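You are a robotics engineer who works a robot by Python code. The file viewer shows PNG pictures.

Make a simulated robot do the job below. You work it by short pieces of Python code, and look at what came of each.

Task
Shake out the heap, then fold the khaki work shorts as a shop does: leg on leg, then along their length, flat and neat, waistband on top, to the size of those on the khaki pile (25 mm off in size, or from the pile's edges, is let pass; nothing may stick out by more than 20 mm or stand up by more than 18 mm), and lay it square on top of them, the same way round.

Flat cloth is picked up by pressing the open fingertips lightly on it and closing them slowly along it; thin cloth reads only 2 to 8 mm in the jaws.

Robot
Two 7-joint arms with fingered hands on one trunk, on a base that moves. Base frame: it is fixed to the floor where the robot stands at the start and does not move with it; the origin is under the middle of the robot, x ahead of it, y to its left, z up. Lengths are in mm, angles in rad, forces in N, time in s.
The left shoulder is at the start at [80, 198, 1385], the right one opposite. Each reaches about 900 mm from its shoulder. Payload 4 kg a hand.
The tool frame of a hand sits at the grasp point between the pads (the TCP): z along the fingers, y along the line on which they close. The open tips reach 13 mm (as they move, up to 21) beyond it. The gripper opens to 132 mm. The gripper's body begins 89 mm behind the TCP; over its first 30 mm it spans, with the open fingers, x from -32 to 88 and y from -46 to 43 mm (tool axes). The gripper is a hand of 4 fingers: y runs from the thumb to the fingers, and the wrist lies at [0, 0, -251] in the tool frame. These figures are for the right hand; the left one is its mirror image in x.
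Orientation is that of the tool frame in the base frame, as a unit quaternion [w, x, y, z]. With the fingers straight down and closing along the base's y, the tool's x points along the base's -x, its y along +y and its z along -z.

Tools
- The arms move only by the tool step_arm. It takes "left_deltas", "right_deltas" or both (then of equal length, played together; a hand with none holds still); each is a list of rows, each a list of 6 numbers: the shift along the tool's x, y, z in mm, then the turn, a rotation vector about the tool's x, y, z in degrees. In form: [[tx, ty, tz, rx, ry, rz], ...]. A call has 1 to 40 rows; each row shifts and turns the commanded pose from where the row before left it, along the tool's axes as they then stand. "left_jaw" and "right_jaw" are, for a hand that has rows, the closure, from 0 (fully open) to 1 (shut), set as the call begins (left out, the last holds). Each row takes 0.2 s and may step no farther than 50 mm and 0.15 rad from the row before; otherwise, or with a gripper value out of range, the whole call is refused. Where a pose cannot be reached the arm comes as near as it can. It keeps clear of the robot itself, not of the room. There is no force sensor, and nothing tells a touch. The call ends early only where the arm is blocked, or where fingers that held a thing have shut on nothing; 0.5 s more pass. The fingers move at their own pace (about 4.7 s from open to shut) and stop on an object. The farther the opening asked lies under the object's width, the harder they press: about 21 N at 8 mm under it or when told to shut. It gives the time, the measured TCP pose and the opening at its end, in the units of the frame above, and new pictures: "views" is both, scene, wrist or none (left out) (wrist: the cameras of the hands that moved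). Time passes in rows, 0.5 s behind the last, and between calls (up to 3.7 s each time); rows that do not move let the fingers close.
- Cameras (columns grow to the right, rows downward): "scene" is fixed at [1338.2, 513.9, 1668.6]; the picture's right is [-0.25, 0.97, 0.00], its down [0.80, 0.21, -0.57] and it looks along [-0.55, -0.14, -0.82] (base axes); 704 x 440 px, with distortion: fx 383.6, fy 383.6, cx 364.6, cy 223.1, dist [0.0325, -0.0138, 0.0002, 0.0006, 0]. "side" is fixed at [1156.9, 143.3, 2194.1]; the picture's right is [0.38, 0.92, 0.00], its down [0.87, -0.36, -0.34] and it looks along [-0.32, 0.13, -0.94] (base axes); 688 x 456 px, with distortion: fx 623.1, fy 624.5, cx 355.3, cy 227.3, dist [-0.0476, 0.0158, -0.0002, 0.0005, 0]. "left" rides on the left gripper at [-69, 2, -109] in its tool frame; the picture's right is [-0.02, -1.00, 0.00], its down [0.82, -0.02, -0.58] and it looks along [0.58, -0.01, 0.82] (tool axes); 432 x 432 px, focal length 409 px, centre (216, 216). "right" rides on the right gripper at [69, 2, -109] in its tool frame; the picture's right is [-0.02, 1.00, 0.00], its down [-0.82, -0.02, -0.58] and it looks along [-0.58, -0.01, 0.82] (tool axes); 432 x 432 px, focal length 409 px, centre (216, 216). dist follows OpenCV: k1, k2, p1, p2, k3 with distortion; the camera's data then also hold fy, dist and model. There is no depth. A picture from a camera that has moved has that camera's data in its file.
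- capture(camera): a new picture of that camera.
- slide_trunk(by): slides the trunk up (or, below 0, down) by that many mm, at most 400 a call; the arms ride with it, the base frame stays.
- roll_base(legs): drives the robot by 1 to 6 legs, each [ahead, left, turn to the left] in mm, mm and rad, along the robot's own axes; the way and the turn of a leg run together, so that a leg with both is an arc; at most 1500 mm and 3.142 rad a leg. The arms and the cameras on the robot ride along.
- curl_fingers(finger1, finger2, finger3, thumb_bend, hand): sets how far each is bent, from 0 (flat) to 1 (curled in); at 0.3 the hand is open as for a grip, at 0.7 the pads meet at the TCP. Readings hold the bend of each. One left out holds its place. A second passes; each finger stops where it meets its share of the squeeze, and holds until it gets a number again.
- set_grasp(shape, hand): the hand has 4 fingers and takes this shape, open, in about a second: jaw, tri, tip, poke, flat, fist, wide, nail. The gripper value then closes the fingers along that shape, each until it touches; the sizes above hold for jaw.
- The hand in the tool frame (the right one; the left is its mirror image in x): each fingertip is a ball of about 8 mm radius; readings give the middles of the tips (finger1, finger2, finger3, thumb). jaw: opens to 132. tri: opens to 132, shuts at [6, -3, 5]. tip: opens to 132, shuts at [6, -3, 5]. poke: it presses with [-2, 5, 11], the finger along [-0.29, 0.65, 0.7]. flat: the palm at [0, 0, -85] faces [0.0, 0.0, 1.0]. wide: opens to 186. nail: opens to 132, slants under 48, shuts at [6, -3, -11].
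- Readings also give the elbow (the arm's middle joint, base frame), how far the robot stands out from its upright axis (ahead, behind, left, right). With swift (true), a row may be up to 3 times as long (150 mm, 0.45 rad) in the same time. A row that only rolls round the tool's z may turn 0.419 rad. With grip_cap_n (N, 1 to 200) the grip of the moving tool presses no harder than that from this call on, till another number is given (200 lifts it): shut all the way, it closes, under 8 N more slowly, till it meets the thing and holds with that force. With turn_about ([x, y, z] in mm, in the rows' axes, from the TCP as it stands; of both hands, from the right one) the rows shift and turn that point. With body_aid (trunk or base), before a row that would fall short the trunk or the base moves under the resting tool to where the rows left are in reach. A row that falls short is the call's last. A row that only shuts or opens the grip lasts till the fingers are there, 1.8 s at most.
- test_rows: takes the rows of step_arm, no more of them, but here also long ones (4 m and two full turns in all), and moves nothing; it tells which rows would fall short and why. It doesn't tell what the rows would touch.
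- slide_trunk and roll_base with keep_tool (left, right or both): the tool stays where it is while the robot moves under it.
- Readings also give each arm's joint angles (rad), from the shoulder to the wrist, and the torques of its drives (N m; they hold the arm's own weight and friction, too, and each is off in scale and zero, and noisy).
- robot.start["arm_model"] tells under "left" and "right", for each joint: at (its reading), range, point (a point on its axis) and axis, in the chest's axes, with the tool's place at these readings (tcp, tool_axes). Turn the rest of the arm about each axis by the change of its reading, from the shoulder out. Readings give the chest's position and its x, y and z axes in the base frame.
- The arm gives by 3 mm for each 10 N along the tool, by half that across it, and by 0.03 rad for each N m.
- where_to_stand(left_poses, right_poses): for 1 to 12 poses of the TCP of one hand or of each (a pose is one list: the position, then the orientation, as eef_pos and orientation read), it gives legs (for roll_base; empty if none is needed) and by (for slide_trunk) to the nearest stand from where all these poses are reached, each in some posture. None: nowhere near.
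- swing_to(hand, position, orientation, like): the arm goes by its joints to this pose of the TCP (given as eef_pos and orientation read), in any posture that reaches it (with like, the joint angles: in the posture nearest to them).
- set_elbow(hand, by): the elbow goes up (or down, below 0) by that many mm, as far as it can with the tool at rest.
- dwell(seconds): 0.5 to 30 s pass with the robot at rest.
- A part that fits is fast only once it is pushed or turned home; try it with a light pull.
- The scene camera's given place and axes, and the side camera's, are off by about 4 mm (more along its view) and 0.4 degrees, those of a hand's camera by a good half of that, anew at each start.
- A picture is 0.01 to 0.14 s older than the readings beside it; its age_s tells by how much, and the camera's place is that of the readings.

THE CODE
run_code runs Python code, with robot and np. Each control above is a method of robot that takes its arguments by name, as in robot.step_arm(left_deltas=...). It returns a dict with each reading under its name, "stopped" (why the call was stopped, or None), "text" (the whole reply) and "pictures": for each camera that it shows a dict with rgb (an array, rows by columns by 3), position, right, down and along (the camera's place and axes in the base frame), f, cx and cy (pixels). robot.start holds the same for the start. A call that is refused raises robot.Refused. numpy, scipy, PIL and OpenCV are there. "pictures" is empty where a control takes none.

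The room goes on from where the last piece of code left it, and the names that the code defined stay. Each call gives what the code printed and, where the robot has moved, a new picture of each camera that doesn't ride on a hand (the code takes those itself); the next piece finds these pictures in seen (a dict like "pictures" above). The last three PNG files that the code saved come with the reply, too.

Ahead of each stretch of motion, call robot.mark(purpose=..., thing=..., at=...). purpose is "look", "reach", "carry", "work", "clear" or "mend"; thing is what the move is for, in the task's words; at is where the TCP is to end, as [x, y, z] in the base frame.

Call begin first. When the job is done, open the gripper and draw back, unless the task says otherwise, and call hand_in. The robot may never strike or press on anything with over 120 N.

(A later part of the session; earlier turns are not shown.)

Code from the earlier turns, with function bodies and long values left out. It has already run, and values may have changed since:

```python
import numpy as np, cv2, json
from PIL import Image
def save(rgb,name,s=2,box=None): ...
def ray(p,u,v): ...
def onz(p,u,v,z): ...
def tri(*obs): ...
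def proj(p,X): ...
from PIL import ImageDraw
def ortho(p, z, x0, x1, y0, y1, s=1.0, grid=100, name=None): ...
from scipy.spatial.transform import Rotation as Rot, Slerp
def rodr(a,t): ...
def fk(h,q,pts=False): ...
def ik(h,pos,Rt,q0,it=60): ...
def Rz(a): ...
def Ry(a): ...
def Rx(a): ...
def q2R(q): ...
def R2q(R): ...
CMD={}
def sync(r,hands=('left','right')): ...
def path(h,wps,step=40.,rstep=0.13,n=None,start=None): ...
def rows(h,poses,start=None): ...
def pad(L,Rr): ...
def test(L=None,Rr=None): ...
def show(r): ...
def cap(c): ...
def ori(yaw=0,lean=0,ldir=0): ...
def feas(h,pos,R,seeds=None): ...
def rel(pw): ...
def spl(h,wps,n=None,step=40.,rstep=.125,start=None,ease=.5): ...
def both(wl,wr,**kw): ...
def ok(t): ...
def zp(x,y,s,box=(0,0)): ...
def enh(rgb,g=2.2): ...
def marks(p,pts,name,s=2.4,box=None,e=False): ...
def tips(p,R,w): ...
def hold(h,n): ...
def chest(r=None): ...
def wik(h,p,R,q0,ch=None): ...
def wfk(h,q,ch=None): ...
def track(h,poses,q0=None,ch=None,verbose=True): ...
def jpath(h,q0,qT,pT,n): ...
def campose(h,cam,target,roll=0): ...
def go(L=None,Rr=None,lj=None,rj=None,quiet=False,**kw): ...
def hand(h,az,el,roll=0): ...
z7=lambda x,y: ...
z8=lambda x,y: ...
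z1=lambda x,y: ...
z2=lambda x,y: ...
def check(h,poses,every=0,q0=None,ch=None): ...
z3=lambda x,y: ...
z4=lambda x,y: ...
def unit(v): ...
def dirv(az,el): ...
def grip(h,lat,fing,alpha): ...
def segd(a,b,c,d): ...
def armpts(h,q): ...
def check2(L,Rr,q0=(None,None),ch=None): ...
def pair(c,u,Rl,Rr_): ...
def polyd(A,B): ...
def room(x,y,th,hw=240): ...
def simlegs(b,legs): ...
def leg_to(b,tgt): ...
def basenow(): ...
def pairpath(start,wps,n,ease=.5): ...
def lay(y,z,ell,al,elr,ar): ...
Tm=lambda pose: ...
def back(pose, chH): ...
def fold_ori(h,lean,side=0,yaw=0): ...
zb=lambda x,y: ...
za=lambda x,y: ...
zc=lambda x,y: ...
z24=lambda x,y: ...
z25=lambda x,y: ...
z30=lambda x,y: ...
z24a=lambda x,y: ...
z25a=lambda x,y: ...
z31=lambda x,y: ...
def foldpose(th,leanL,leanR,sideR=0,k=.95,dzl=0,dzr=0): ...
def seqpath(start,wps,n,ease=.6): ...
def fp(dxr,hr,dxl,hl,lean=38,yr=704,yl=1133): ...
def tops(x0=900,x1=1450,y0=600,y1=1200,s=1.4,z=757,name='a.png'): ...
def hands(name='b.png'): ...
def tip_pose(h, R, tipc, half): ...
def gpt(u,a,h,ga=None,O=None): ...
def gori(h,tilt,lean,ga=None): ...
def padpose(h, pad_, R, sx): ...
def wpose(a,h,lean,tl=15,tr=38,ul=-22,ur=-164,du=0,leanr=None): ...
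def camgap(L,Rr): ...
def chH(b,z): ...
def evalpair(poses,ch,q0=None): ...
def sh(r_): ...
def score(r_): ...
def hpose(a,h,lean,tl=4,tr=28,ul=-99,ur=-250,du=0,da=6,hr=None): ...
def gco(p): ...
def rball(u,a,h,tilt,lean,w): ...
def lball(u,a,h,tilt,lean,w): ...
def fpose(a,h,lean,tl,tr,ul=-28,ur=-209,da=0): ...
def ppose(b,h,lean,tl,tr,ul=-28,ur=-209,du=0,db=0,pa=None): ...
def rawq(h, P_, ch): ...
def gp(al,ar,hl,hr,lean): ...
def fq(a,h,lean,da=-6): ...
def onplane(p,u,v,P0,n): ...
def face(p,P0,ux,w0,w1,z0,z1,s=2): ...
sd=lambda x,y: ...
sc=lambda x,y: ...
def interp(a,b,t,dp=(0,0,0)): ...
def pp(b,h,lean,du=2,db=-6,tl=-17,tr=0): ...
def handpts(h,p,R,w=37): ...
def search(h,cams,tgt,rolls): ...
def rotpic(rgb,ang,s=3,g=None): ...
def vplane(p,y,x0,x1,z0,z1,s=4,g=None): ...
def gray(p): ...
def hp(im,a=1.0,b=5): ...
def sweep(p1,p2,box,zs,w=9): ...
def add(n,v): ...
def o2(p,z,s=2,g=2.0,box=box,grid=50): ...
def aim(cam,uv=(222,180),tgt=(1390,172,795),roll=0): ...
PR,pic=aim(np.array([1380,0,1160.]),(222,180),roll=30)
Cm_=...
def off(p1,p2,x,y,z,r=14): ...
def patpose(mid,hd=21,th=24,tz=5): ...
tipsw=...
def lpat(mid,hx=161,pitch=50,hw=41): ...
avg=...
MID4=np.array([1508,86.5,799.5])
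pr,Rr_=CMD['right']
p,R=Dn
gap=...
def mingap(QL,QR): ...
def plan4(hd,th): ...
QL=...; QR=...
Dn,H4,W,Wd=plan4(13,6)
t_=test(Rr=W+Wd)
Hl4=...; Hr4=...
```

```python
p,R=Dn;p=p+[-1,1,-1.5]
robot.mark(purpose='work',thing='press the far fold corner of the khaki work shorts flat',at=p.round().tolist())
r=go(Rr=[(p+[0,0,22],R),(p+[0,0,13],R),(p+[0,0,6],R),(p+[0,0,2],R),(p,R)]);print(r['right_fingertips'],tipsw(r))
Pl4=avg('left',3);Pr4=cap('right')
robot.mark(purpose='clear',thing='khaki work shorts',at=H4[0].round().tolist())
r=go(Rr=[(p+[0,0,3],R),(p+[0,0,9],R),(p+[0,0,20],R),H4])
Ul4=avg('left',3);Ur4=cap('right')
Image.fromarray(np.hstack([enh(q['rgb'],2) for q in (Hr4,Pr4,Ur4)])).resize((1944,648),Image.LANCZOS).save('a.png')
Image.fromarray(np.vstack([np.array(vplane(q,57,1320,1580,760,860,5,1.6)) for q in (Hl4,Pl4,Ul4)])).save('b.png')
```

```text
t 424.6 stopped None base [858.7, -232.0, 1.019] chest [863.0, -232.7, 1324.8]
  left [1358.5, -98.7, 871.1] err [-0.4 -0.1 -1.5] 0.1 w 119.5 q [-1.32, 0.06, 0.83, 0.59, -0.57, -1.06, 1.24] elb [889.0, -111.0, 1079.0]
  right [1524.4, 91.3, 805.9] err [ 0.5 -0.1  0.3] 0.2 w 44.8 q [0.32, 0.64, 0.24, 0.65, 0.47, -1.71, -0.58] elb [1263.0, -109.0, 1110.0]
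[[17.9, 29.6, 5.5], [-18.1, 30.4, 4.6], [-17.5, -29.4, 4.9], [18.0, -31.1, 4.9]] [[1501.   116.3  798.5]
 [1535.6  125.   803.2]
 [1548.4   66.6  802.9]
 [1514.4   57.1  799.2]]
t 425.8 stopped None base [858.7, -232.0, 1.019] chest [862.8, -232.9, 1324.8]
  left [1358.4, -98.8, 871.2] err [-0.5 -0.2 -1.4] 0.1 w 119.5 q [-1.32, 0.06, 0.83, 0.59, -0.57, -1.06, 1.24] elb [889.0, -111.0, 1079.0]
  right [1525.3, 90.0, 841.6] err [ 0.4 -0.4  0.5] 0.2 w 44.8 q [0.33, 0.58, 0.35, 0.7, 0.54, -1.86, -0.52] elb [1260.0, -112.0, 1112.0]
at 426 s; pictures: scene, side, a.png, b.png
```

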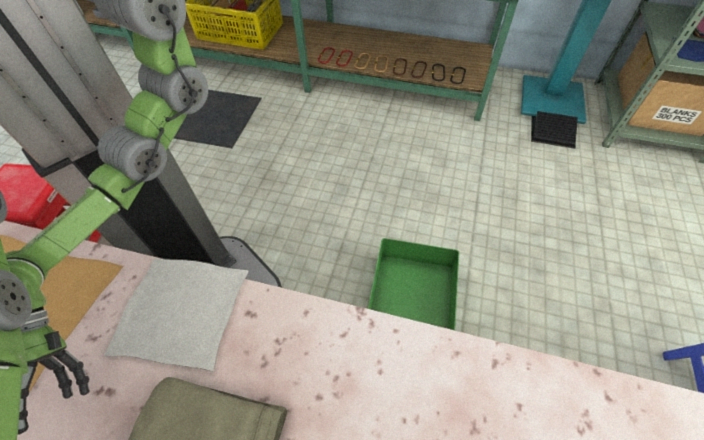

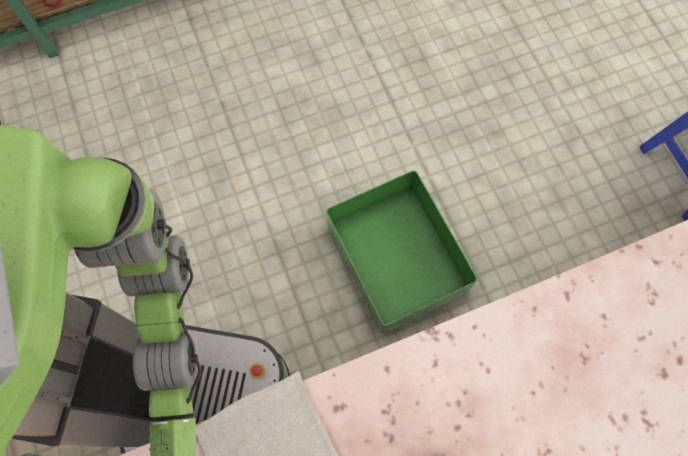

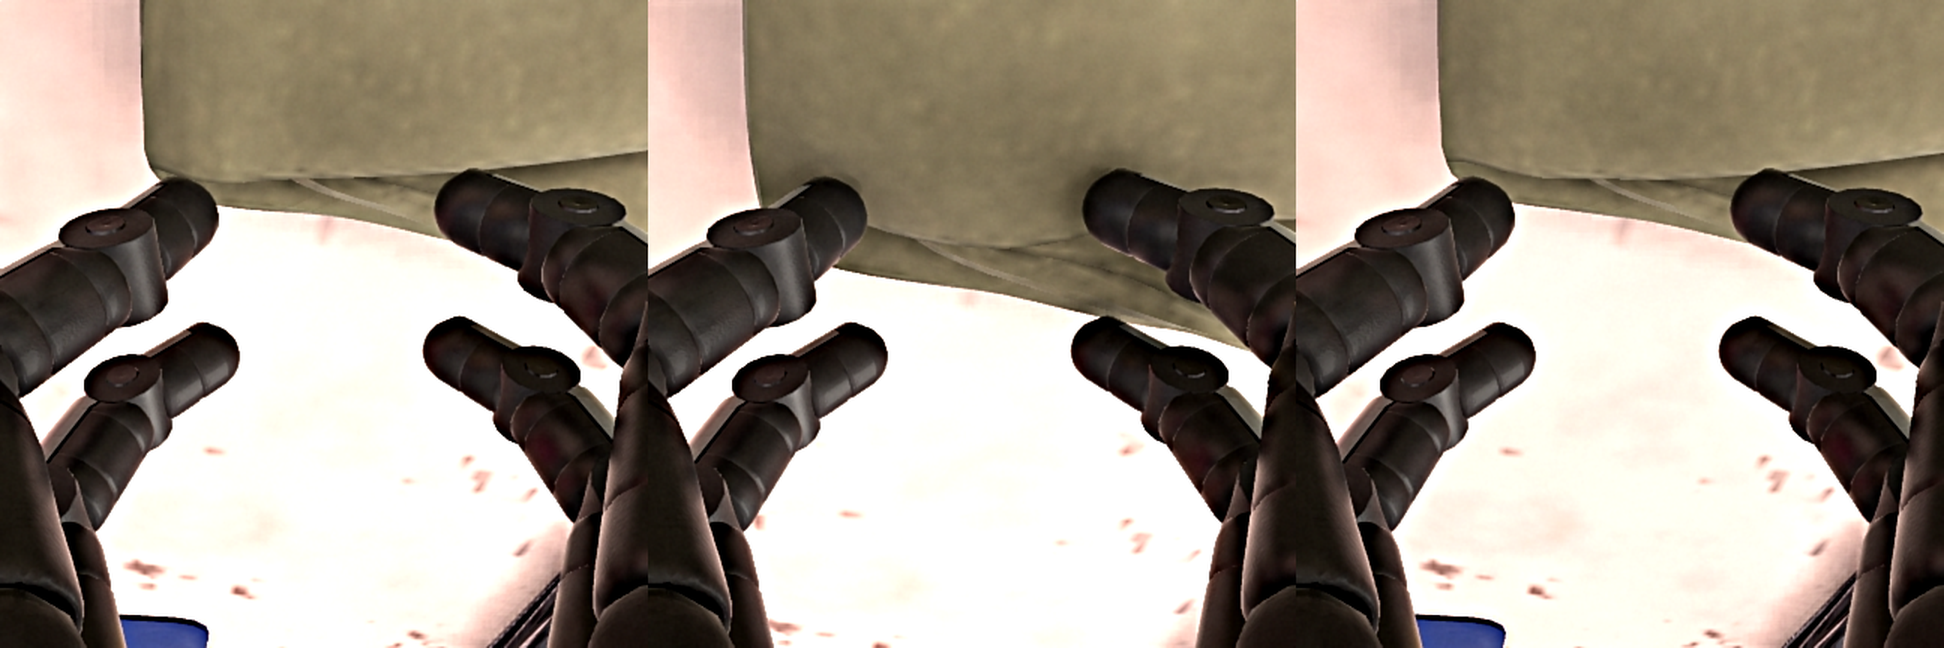

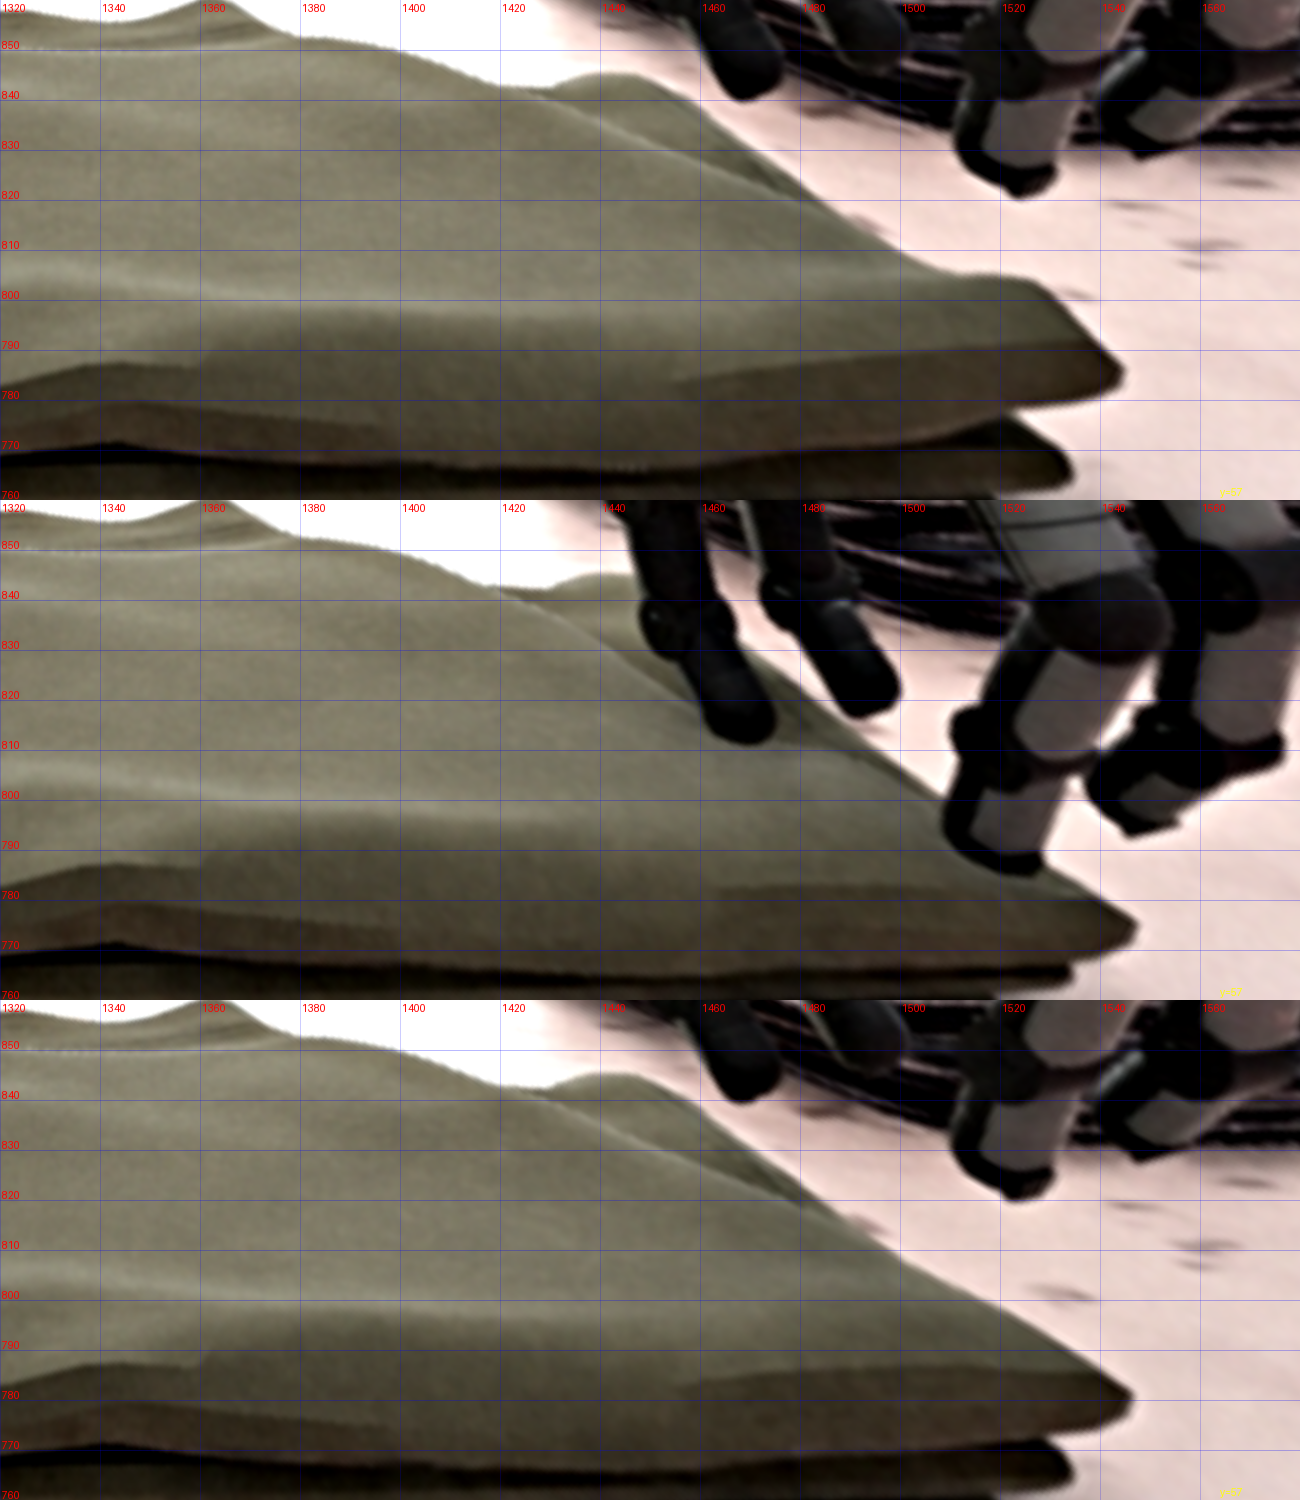

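```python
Ur4m=avg('right')
pr,Rr_=CMD['right']
W=spl('right',[(pr+[-14,-4,50],Slerp([0,1],Rot.from_matrix(np.array([Rr_,PR[1]])))(.15).as_matrix()),PR],n=10)
t_=test(Rr=W);QL,QR=check2([CMD['left']]*len(W),W);print(mingap(QL,QR))
if 'every row is in reach' in t_['text']:
    robot.mark(purpose='clear',thing='khaki work shorts',at=PR[0].round().tolist())
    r=go(Rr=W,rj=0)
    Cz=avg('right',6);Lz=avg('left')
    box=(1220,1570,0,360)
    Image.fromarray(np.hstack([o2(Cm_,797,2.4,2,box,20),o2(Cz,797,2.4,2,box,20)])).save('b.png')
    rotpic(enh(Lz['rgb'],1.6),-120,2).save('a.png')
    Zf,Cf=sweep(Ur4m,Cz,(1460,1550,30,170),np.arange(780,820,.5),w=4)
    ys=list(range(45,150,8))[::-1]
    for x in range(1535,1475,-5):
        print(x,' '.join(('%3d'%Zf[int(1550-x),int(170-y)] if Cf[int(1550-x),int(170-y)]>.5 else '  .') for y in ys))
    print('    ',' '.join('%3d'%y for y in ys))
    Image.fromarray(np.vstack([np.hstack([o2(q,z,5,2,(1480,1545,30,170),10) for q in (Ur4m,Cz)]) for z in (798,803,808)])).save('c.png')
```

```text
every row is in reach
right fingertips at the last pose, as now bent (base frame): [[1371.0, 79.0, 1059.0], [1403.0, 84.0, 1043.0], [1399.0, 30.0, 1018.0], [1368.0, 23.0, 1034.0]]
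left n 10 maxerr 0.0 elbow x min 119 j3 x min 81 wrist dist 556..556 j5 -0.57..-0.57 j6 -1.06..-1.06 j7 1.24..1.24 end [-1.32  0.06  0.83  0.59 -0.57 -1.06  1.24]
right n 10 maxerr 0.0 elbow x min 236 j3 x min 93 wrist dist 496..593 j5 0.63..1.87 j6 -2.74..-1.95 j7 -0.47..0.29 end [ 0.55  0.1   1.48  0.25  1.87 -2.74  0.29]
arm gap [139, 140, 144, 146, 148] hand dist 224..247
138.67022276782436
t 428.2 stopped None base [858.7, -232.0, 1.019] chest [862.4, -233.5, 1322.9]
  left [1358.3, -98.7, 871.5] err [-0.6 -0.1 -1.1] 0.2 w 119.5 q [-1.32, 0.06, 0.84, 0.59, -0.57, -1.07, 1.24] elb [889.0, -110.0, 1078.0]
  right [1388.1, 52.3, 1043.5] err [ 0.2 -0.   1.2] 0.2 w 131.7 q [0.55, 0.1, 1.48, 0.25, 1.88, -2.74, 0.29] elb [1235.0, -186.1, 1195.0]
1535 789 803 818 819 818 795 799 796 794 797 795   .   . 791
1530 792 803 818 819 797 798 799 798 798 799 800   .   . 791
1525   .   .   .   .   . 803   . 803 805 806 805 806 803 790
1520   .   .   .   .   . 806   . 809 810 811 810 812 804 787
1515   .   .   . 804 807 810 812 814 816 813 812 812   . 787
1510   .   . 780 783 815 815 816 818 819 815 815 813   . 785
1505 782 788 788 792 819 819 819 819 819 819 819 818   .   .
1500 792 797 803 803 819 819 819 819 819 790 793 796   .   .
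1495 805 809 812 819 819 819 819   .   . 796 802 800   .   .
1490 811 819 819 819 819 819   .   .   . 806 810 816   .   .
1485   .   .   . 819   .   .   .   .   .   . 819 819   .   .
1480   .   .   .   .   .   .   .   .   .   .   .   .   .   .
     149 141 133 125 117 109 101  93  85  77  69  61  53  45
at 428 s; pictures: scene, side, b.png, a.png, c.png
```

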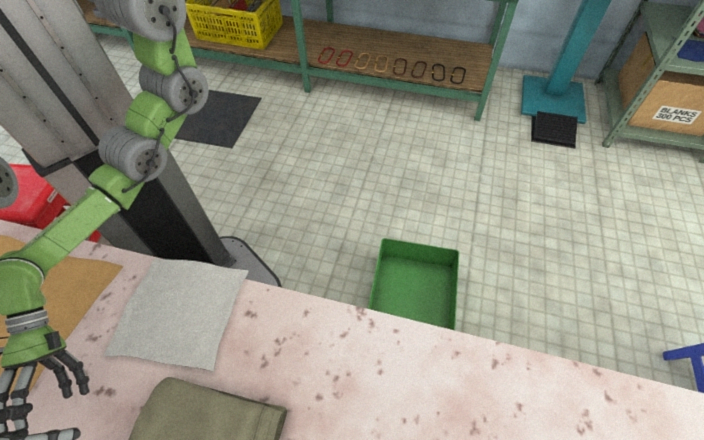

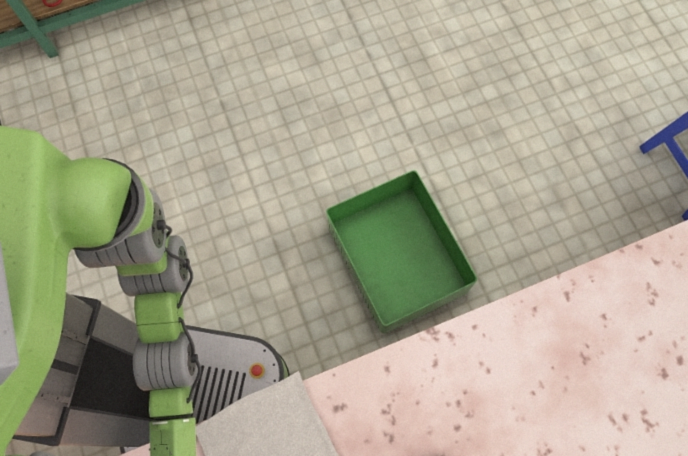

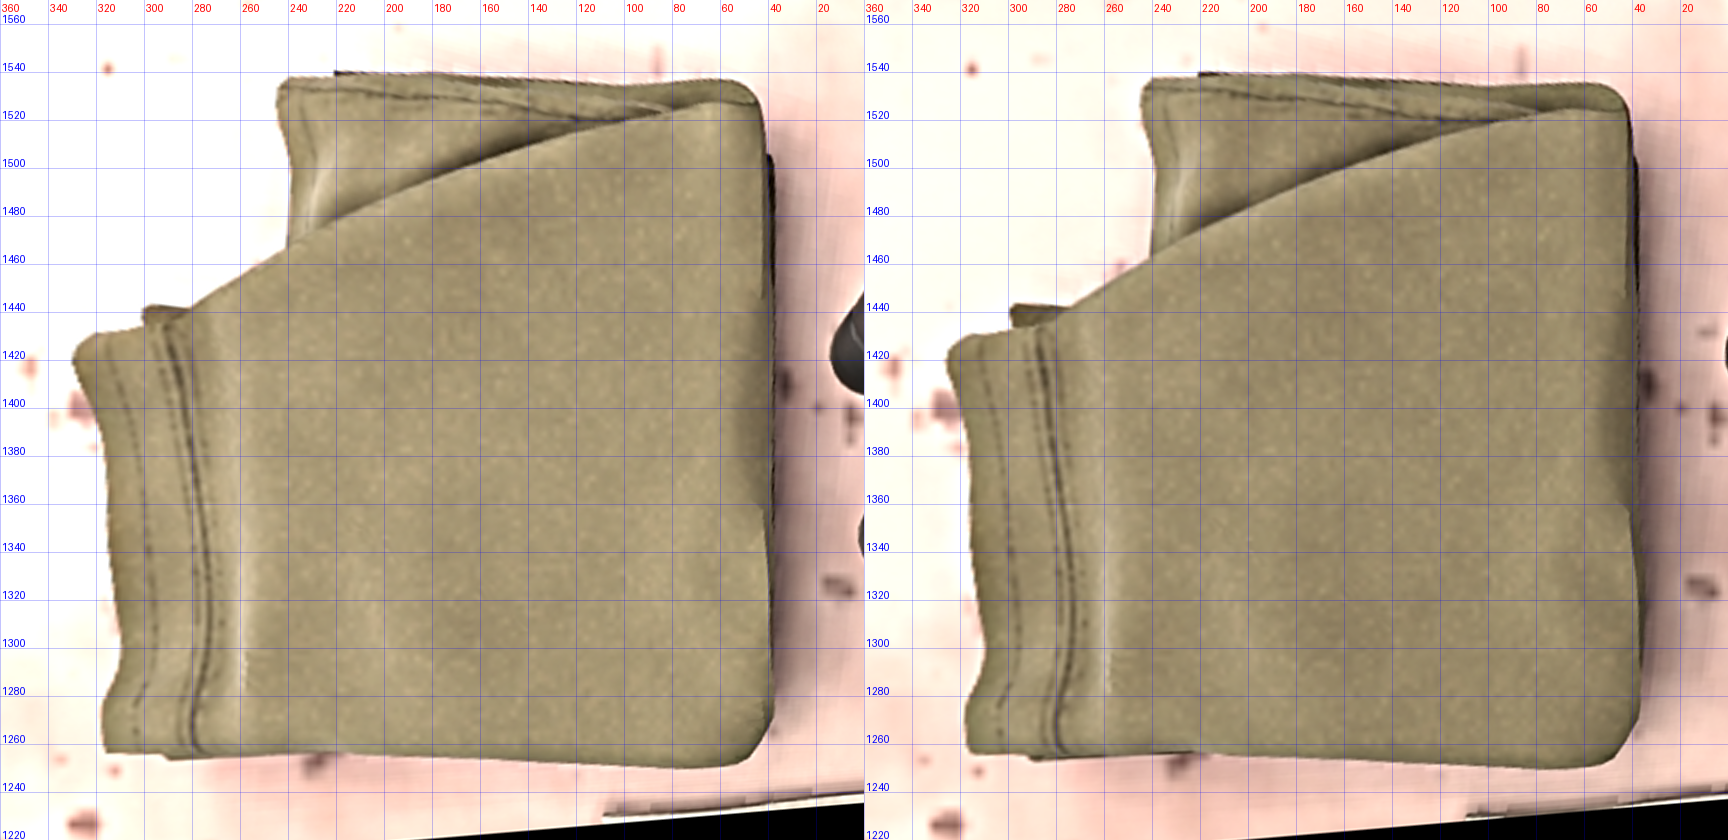

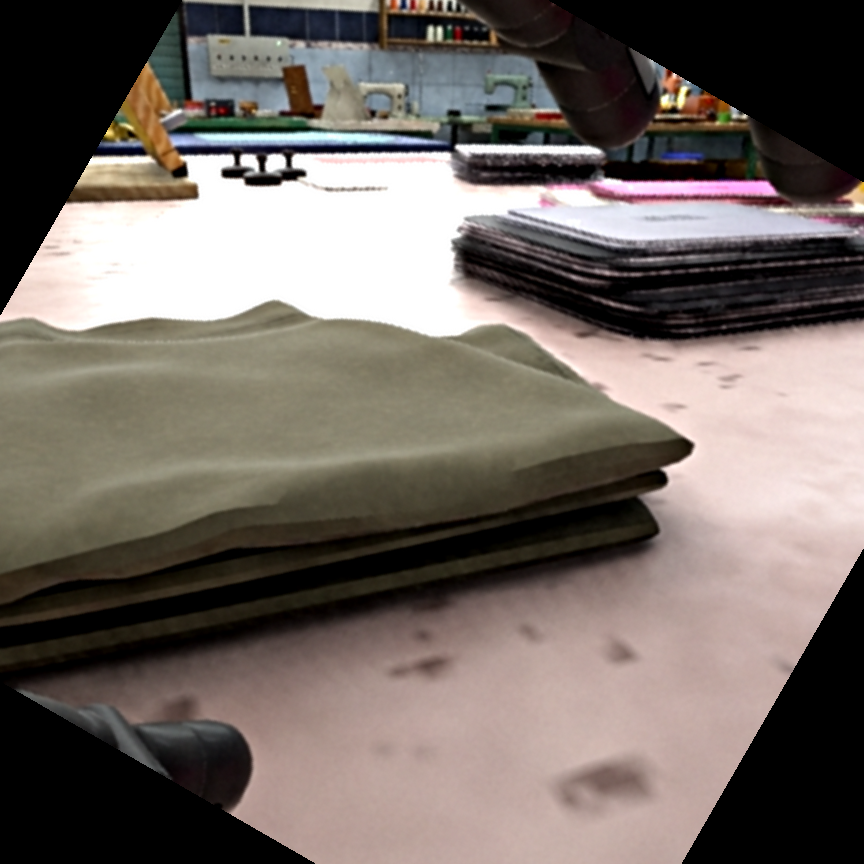

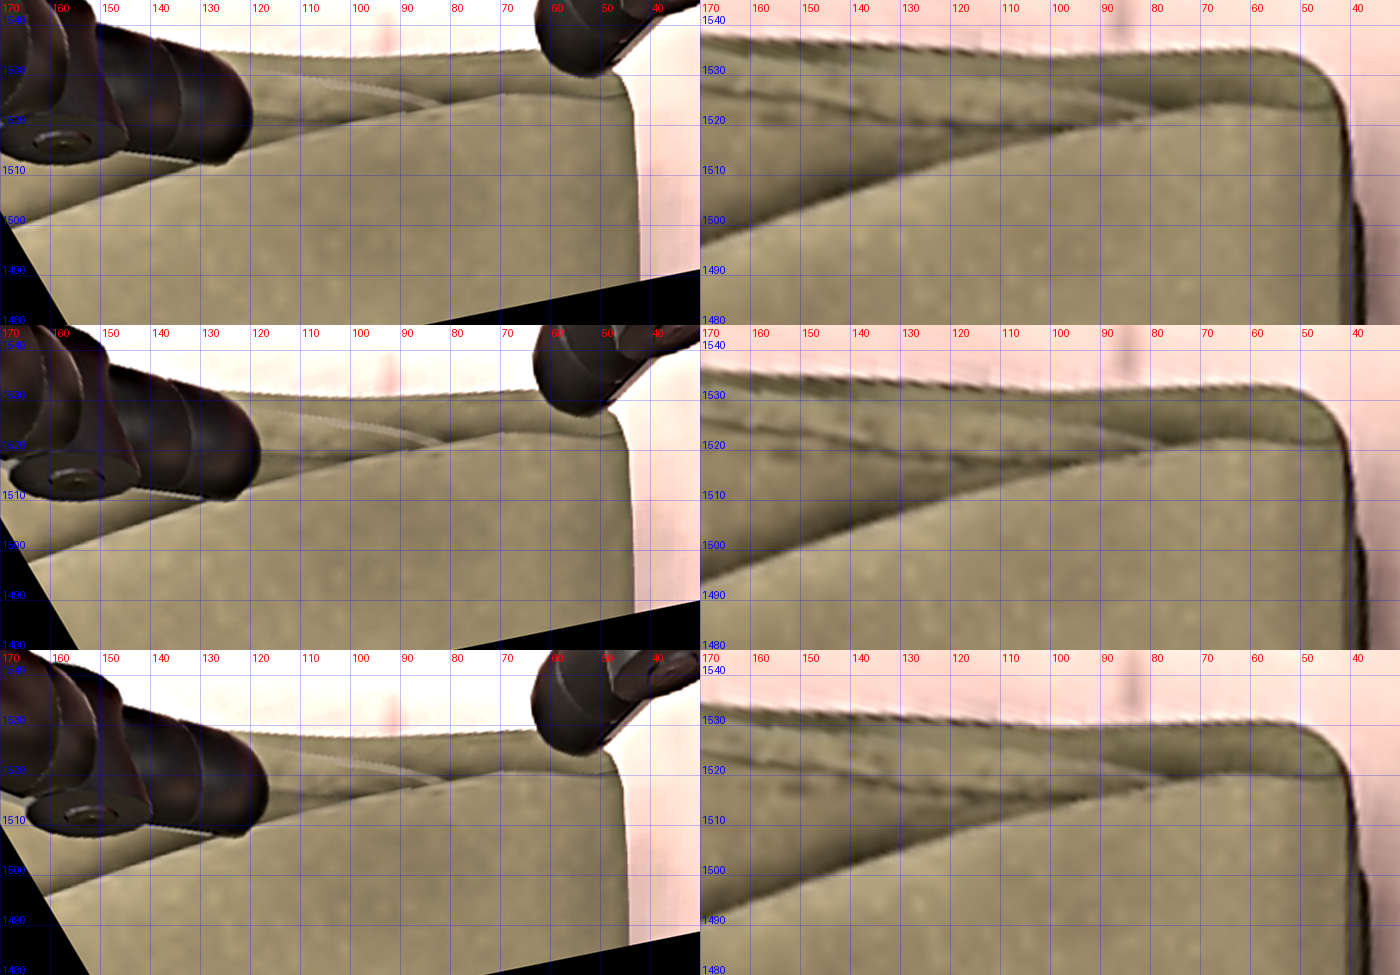

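```python
def curtain(p,pts,z0=775,z1=830,s=5):
    pts=np.array(pts,float);d=np.r_[0,np.cumsum(np.linalg.norm(np.diff(pts,axis=0),axis=1))]
    t=np.arange(0,d[-1],1/s);X=np.interp(t,d,pts[:,0]);Y=np.interp(t,d,pts[:,1]);Z=z1-np.arange(int((z1-z0)*s*2))/s/2
    P3=np.stack([np.tile(X,len(Z)),np.tile(Y,len(Z)),np.repeat(Z,len(t))],-1)
    m=proj(p,P3)[0].reshape(len(Z),len(t),2).astype(np.float32)
    I=Image.fromarray(cv2.remap(enh(p['rgb'],2.5),m[...,0],m[...,1],cv2.INTER_CUBIC));dr=ImageDraw.Draw(I,'RGBA')
    for z in range(z0,z1,5):
        r_=(z1-z)*s*2;dr.line([(0,r_),(I.width,r_)],fill=(0,0,255,70));dr.text((2,r_-11),str(z),fill=(255,0,0,255))
    for dd,q in zip(d,pts): dr.text((dd*s,2),'%d'%q[1],fill=(255,0,0,255))
    return np.array(I)
edge=[(1521,48),(1522,60),(1520,80),(1515.5,100),(1511,120),(1504,140),(1497.5,160),(1490,180),(1482,200),(1472,220),(1459,240),(1447,260),(1438,276),(1432,295),(1428,316),(1419,323)]
edge=[(x+1.5,y) for x,y in edge]
Image.fromarray(curtain(Lz,edge)).save('a.png')
Sz=avg('scene',4);save(enh(Sz['rgb'],1.5),'b.png',2);save(robot.start['pictures']['scene']['rgb'],'c.png',2)
```

```text
at 428 s; pictures: a.png, b.png, c.png
```

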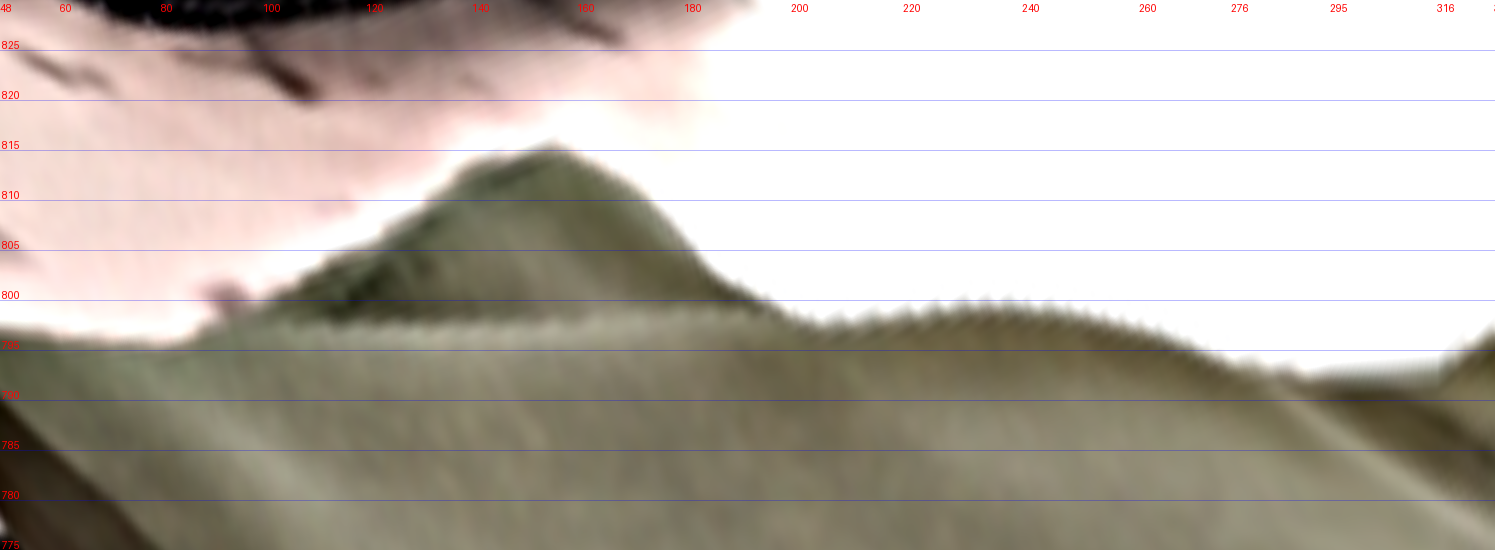

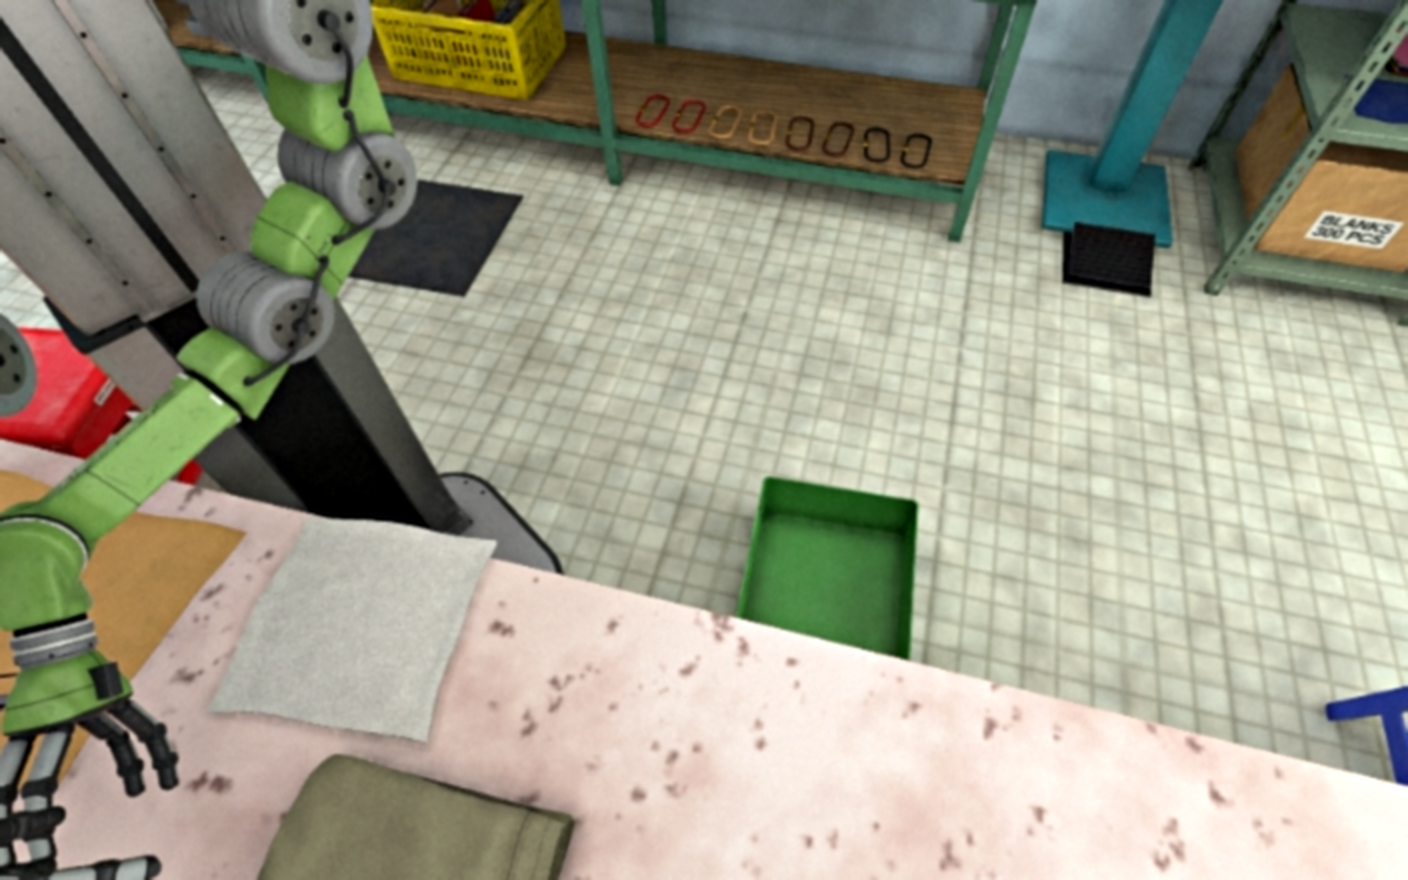

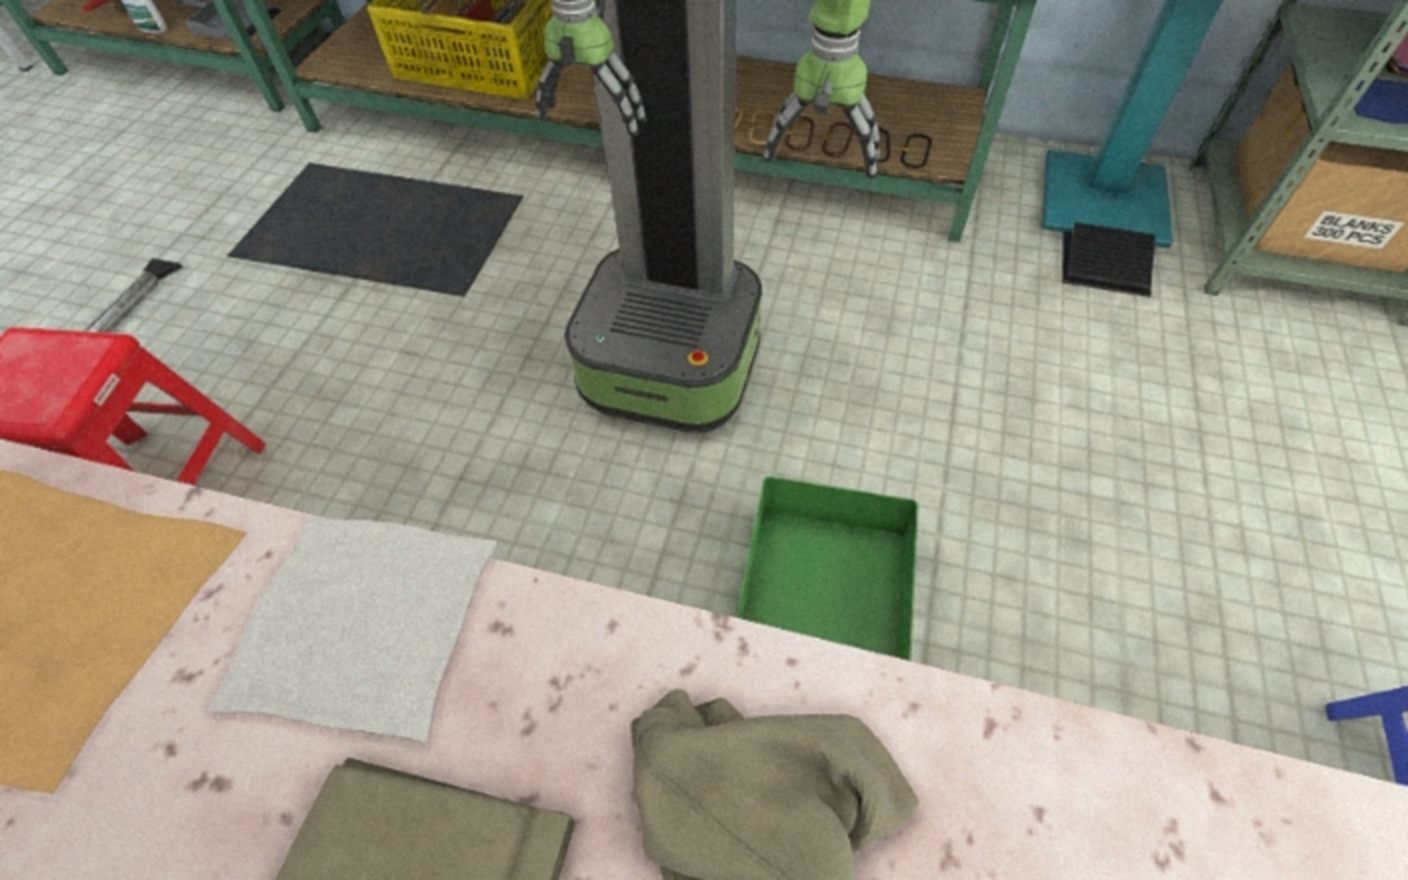

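Request:
hand_in()

```text
Handed in.
```

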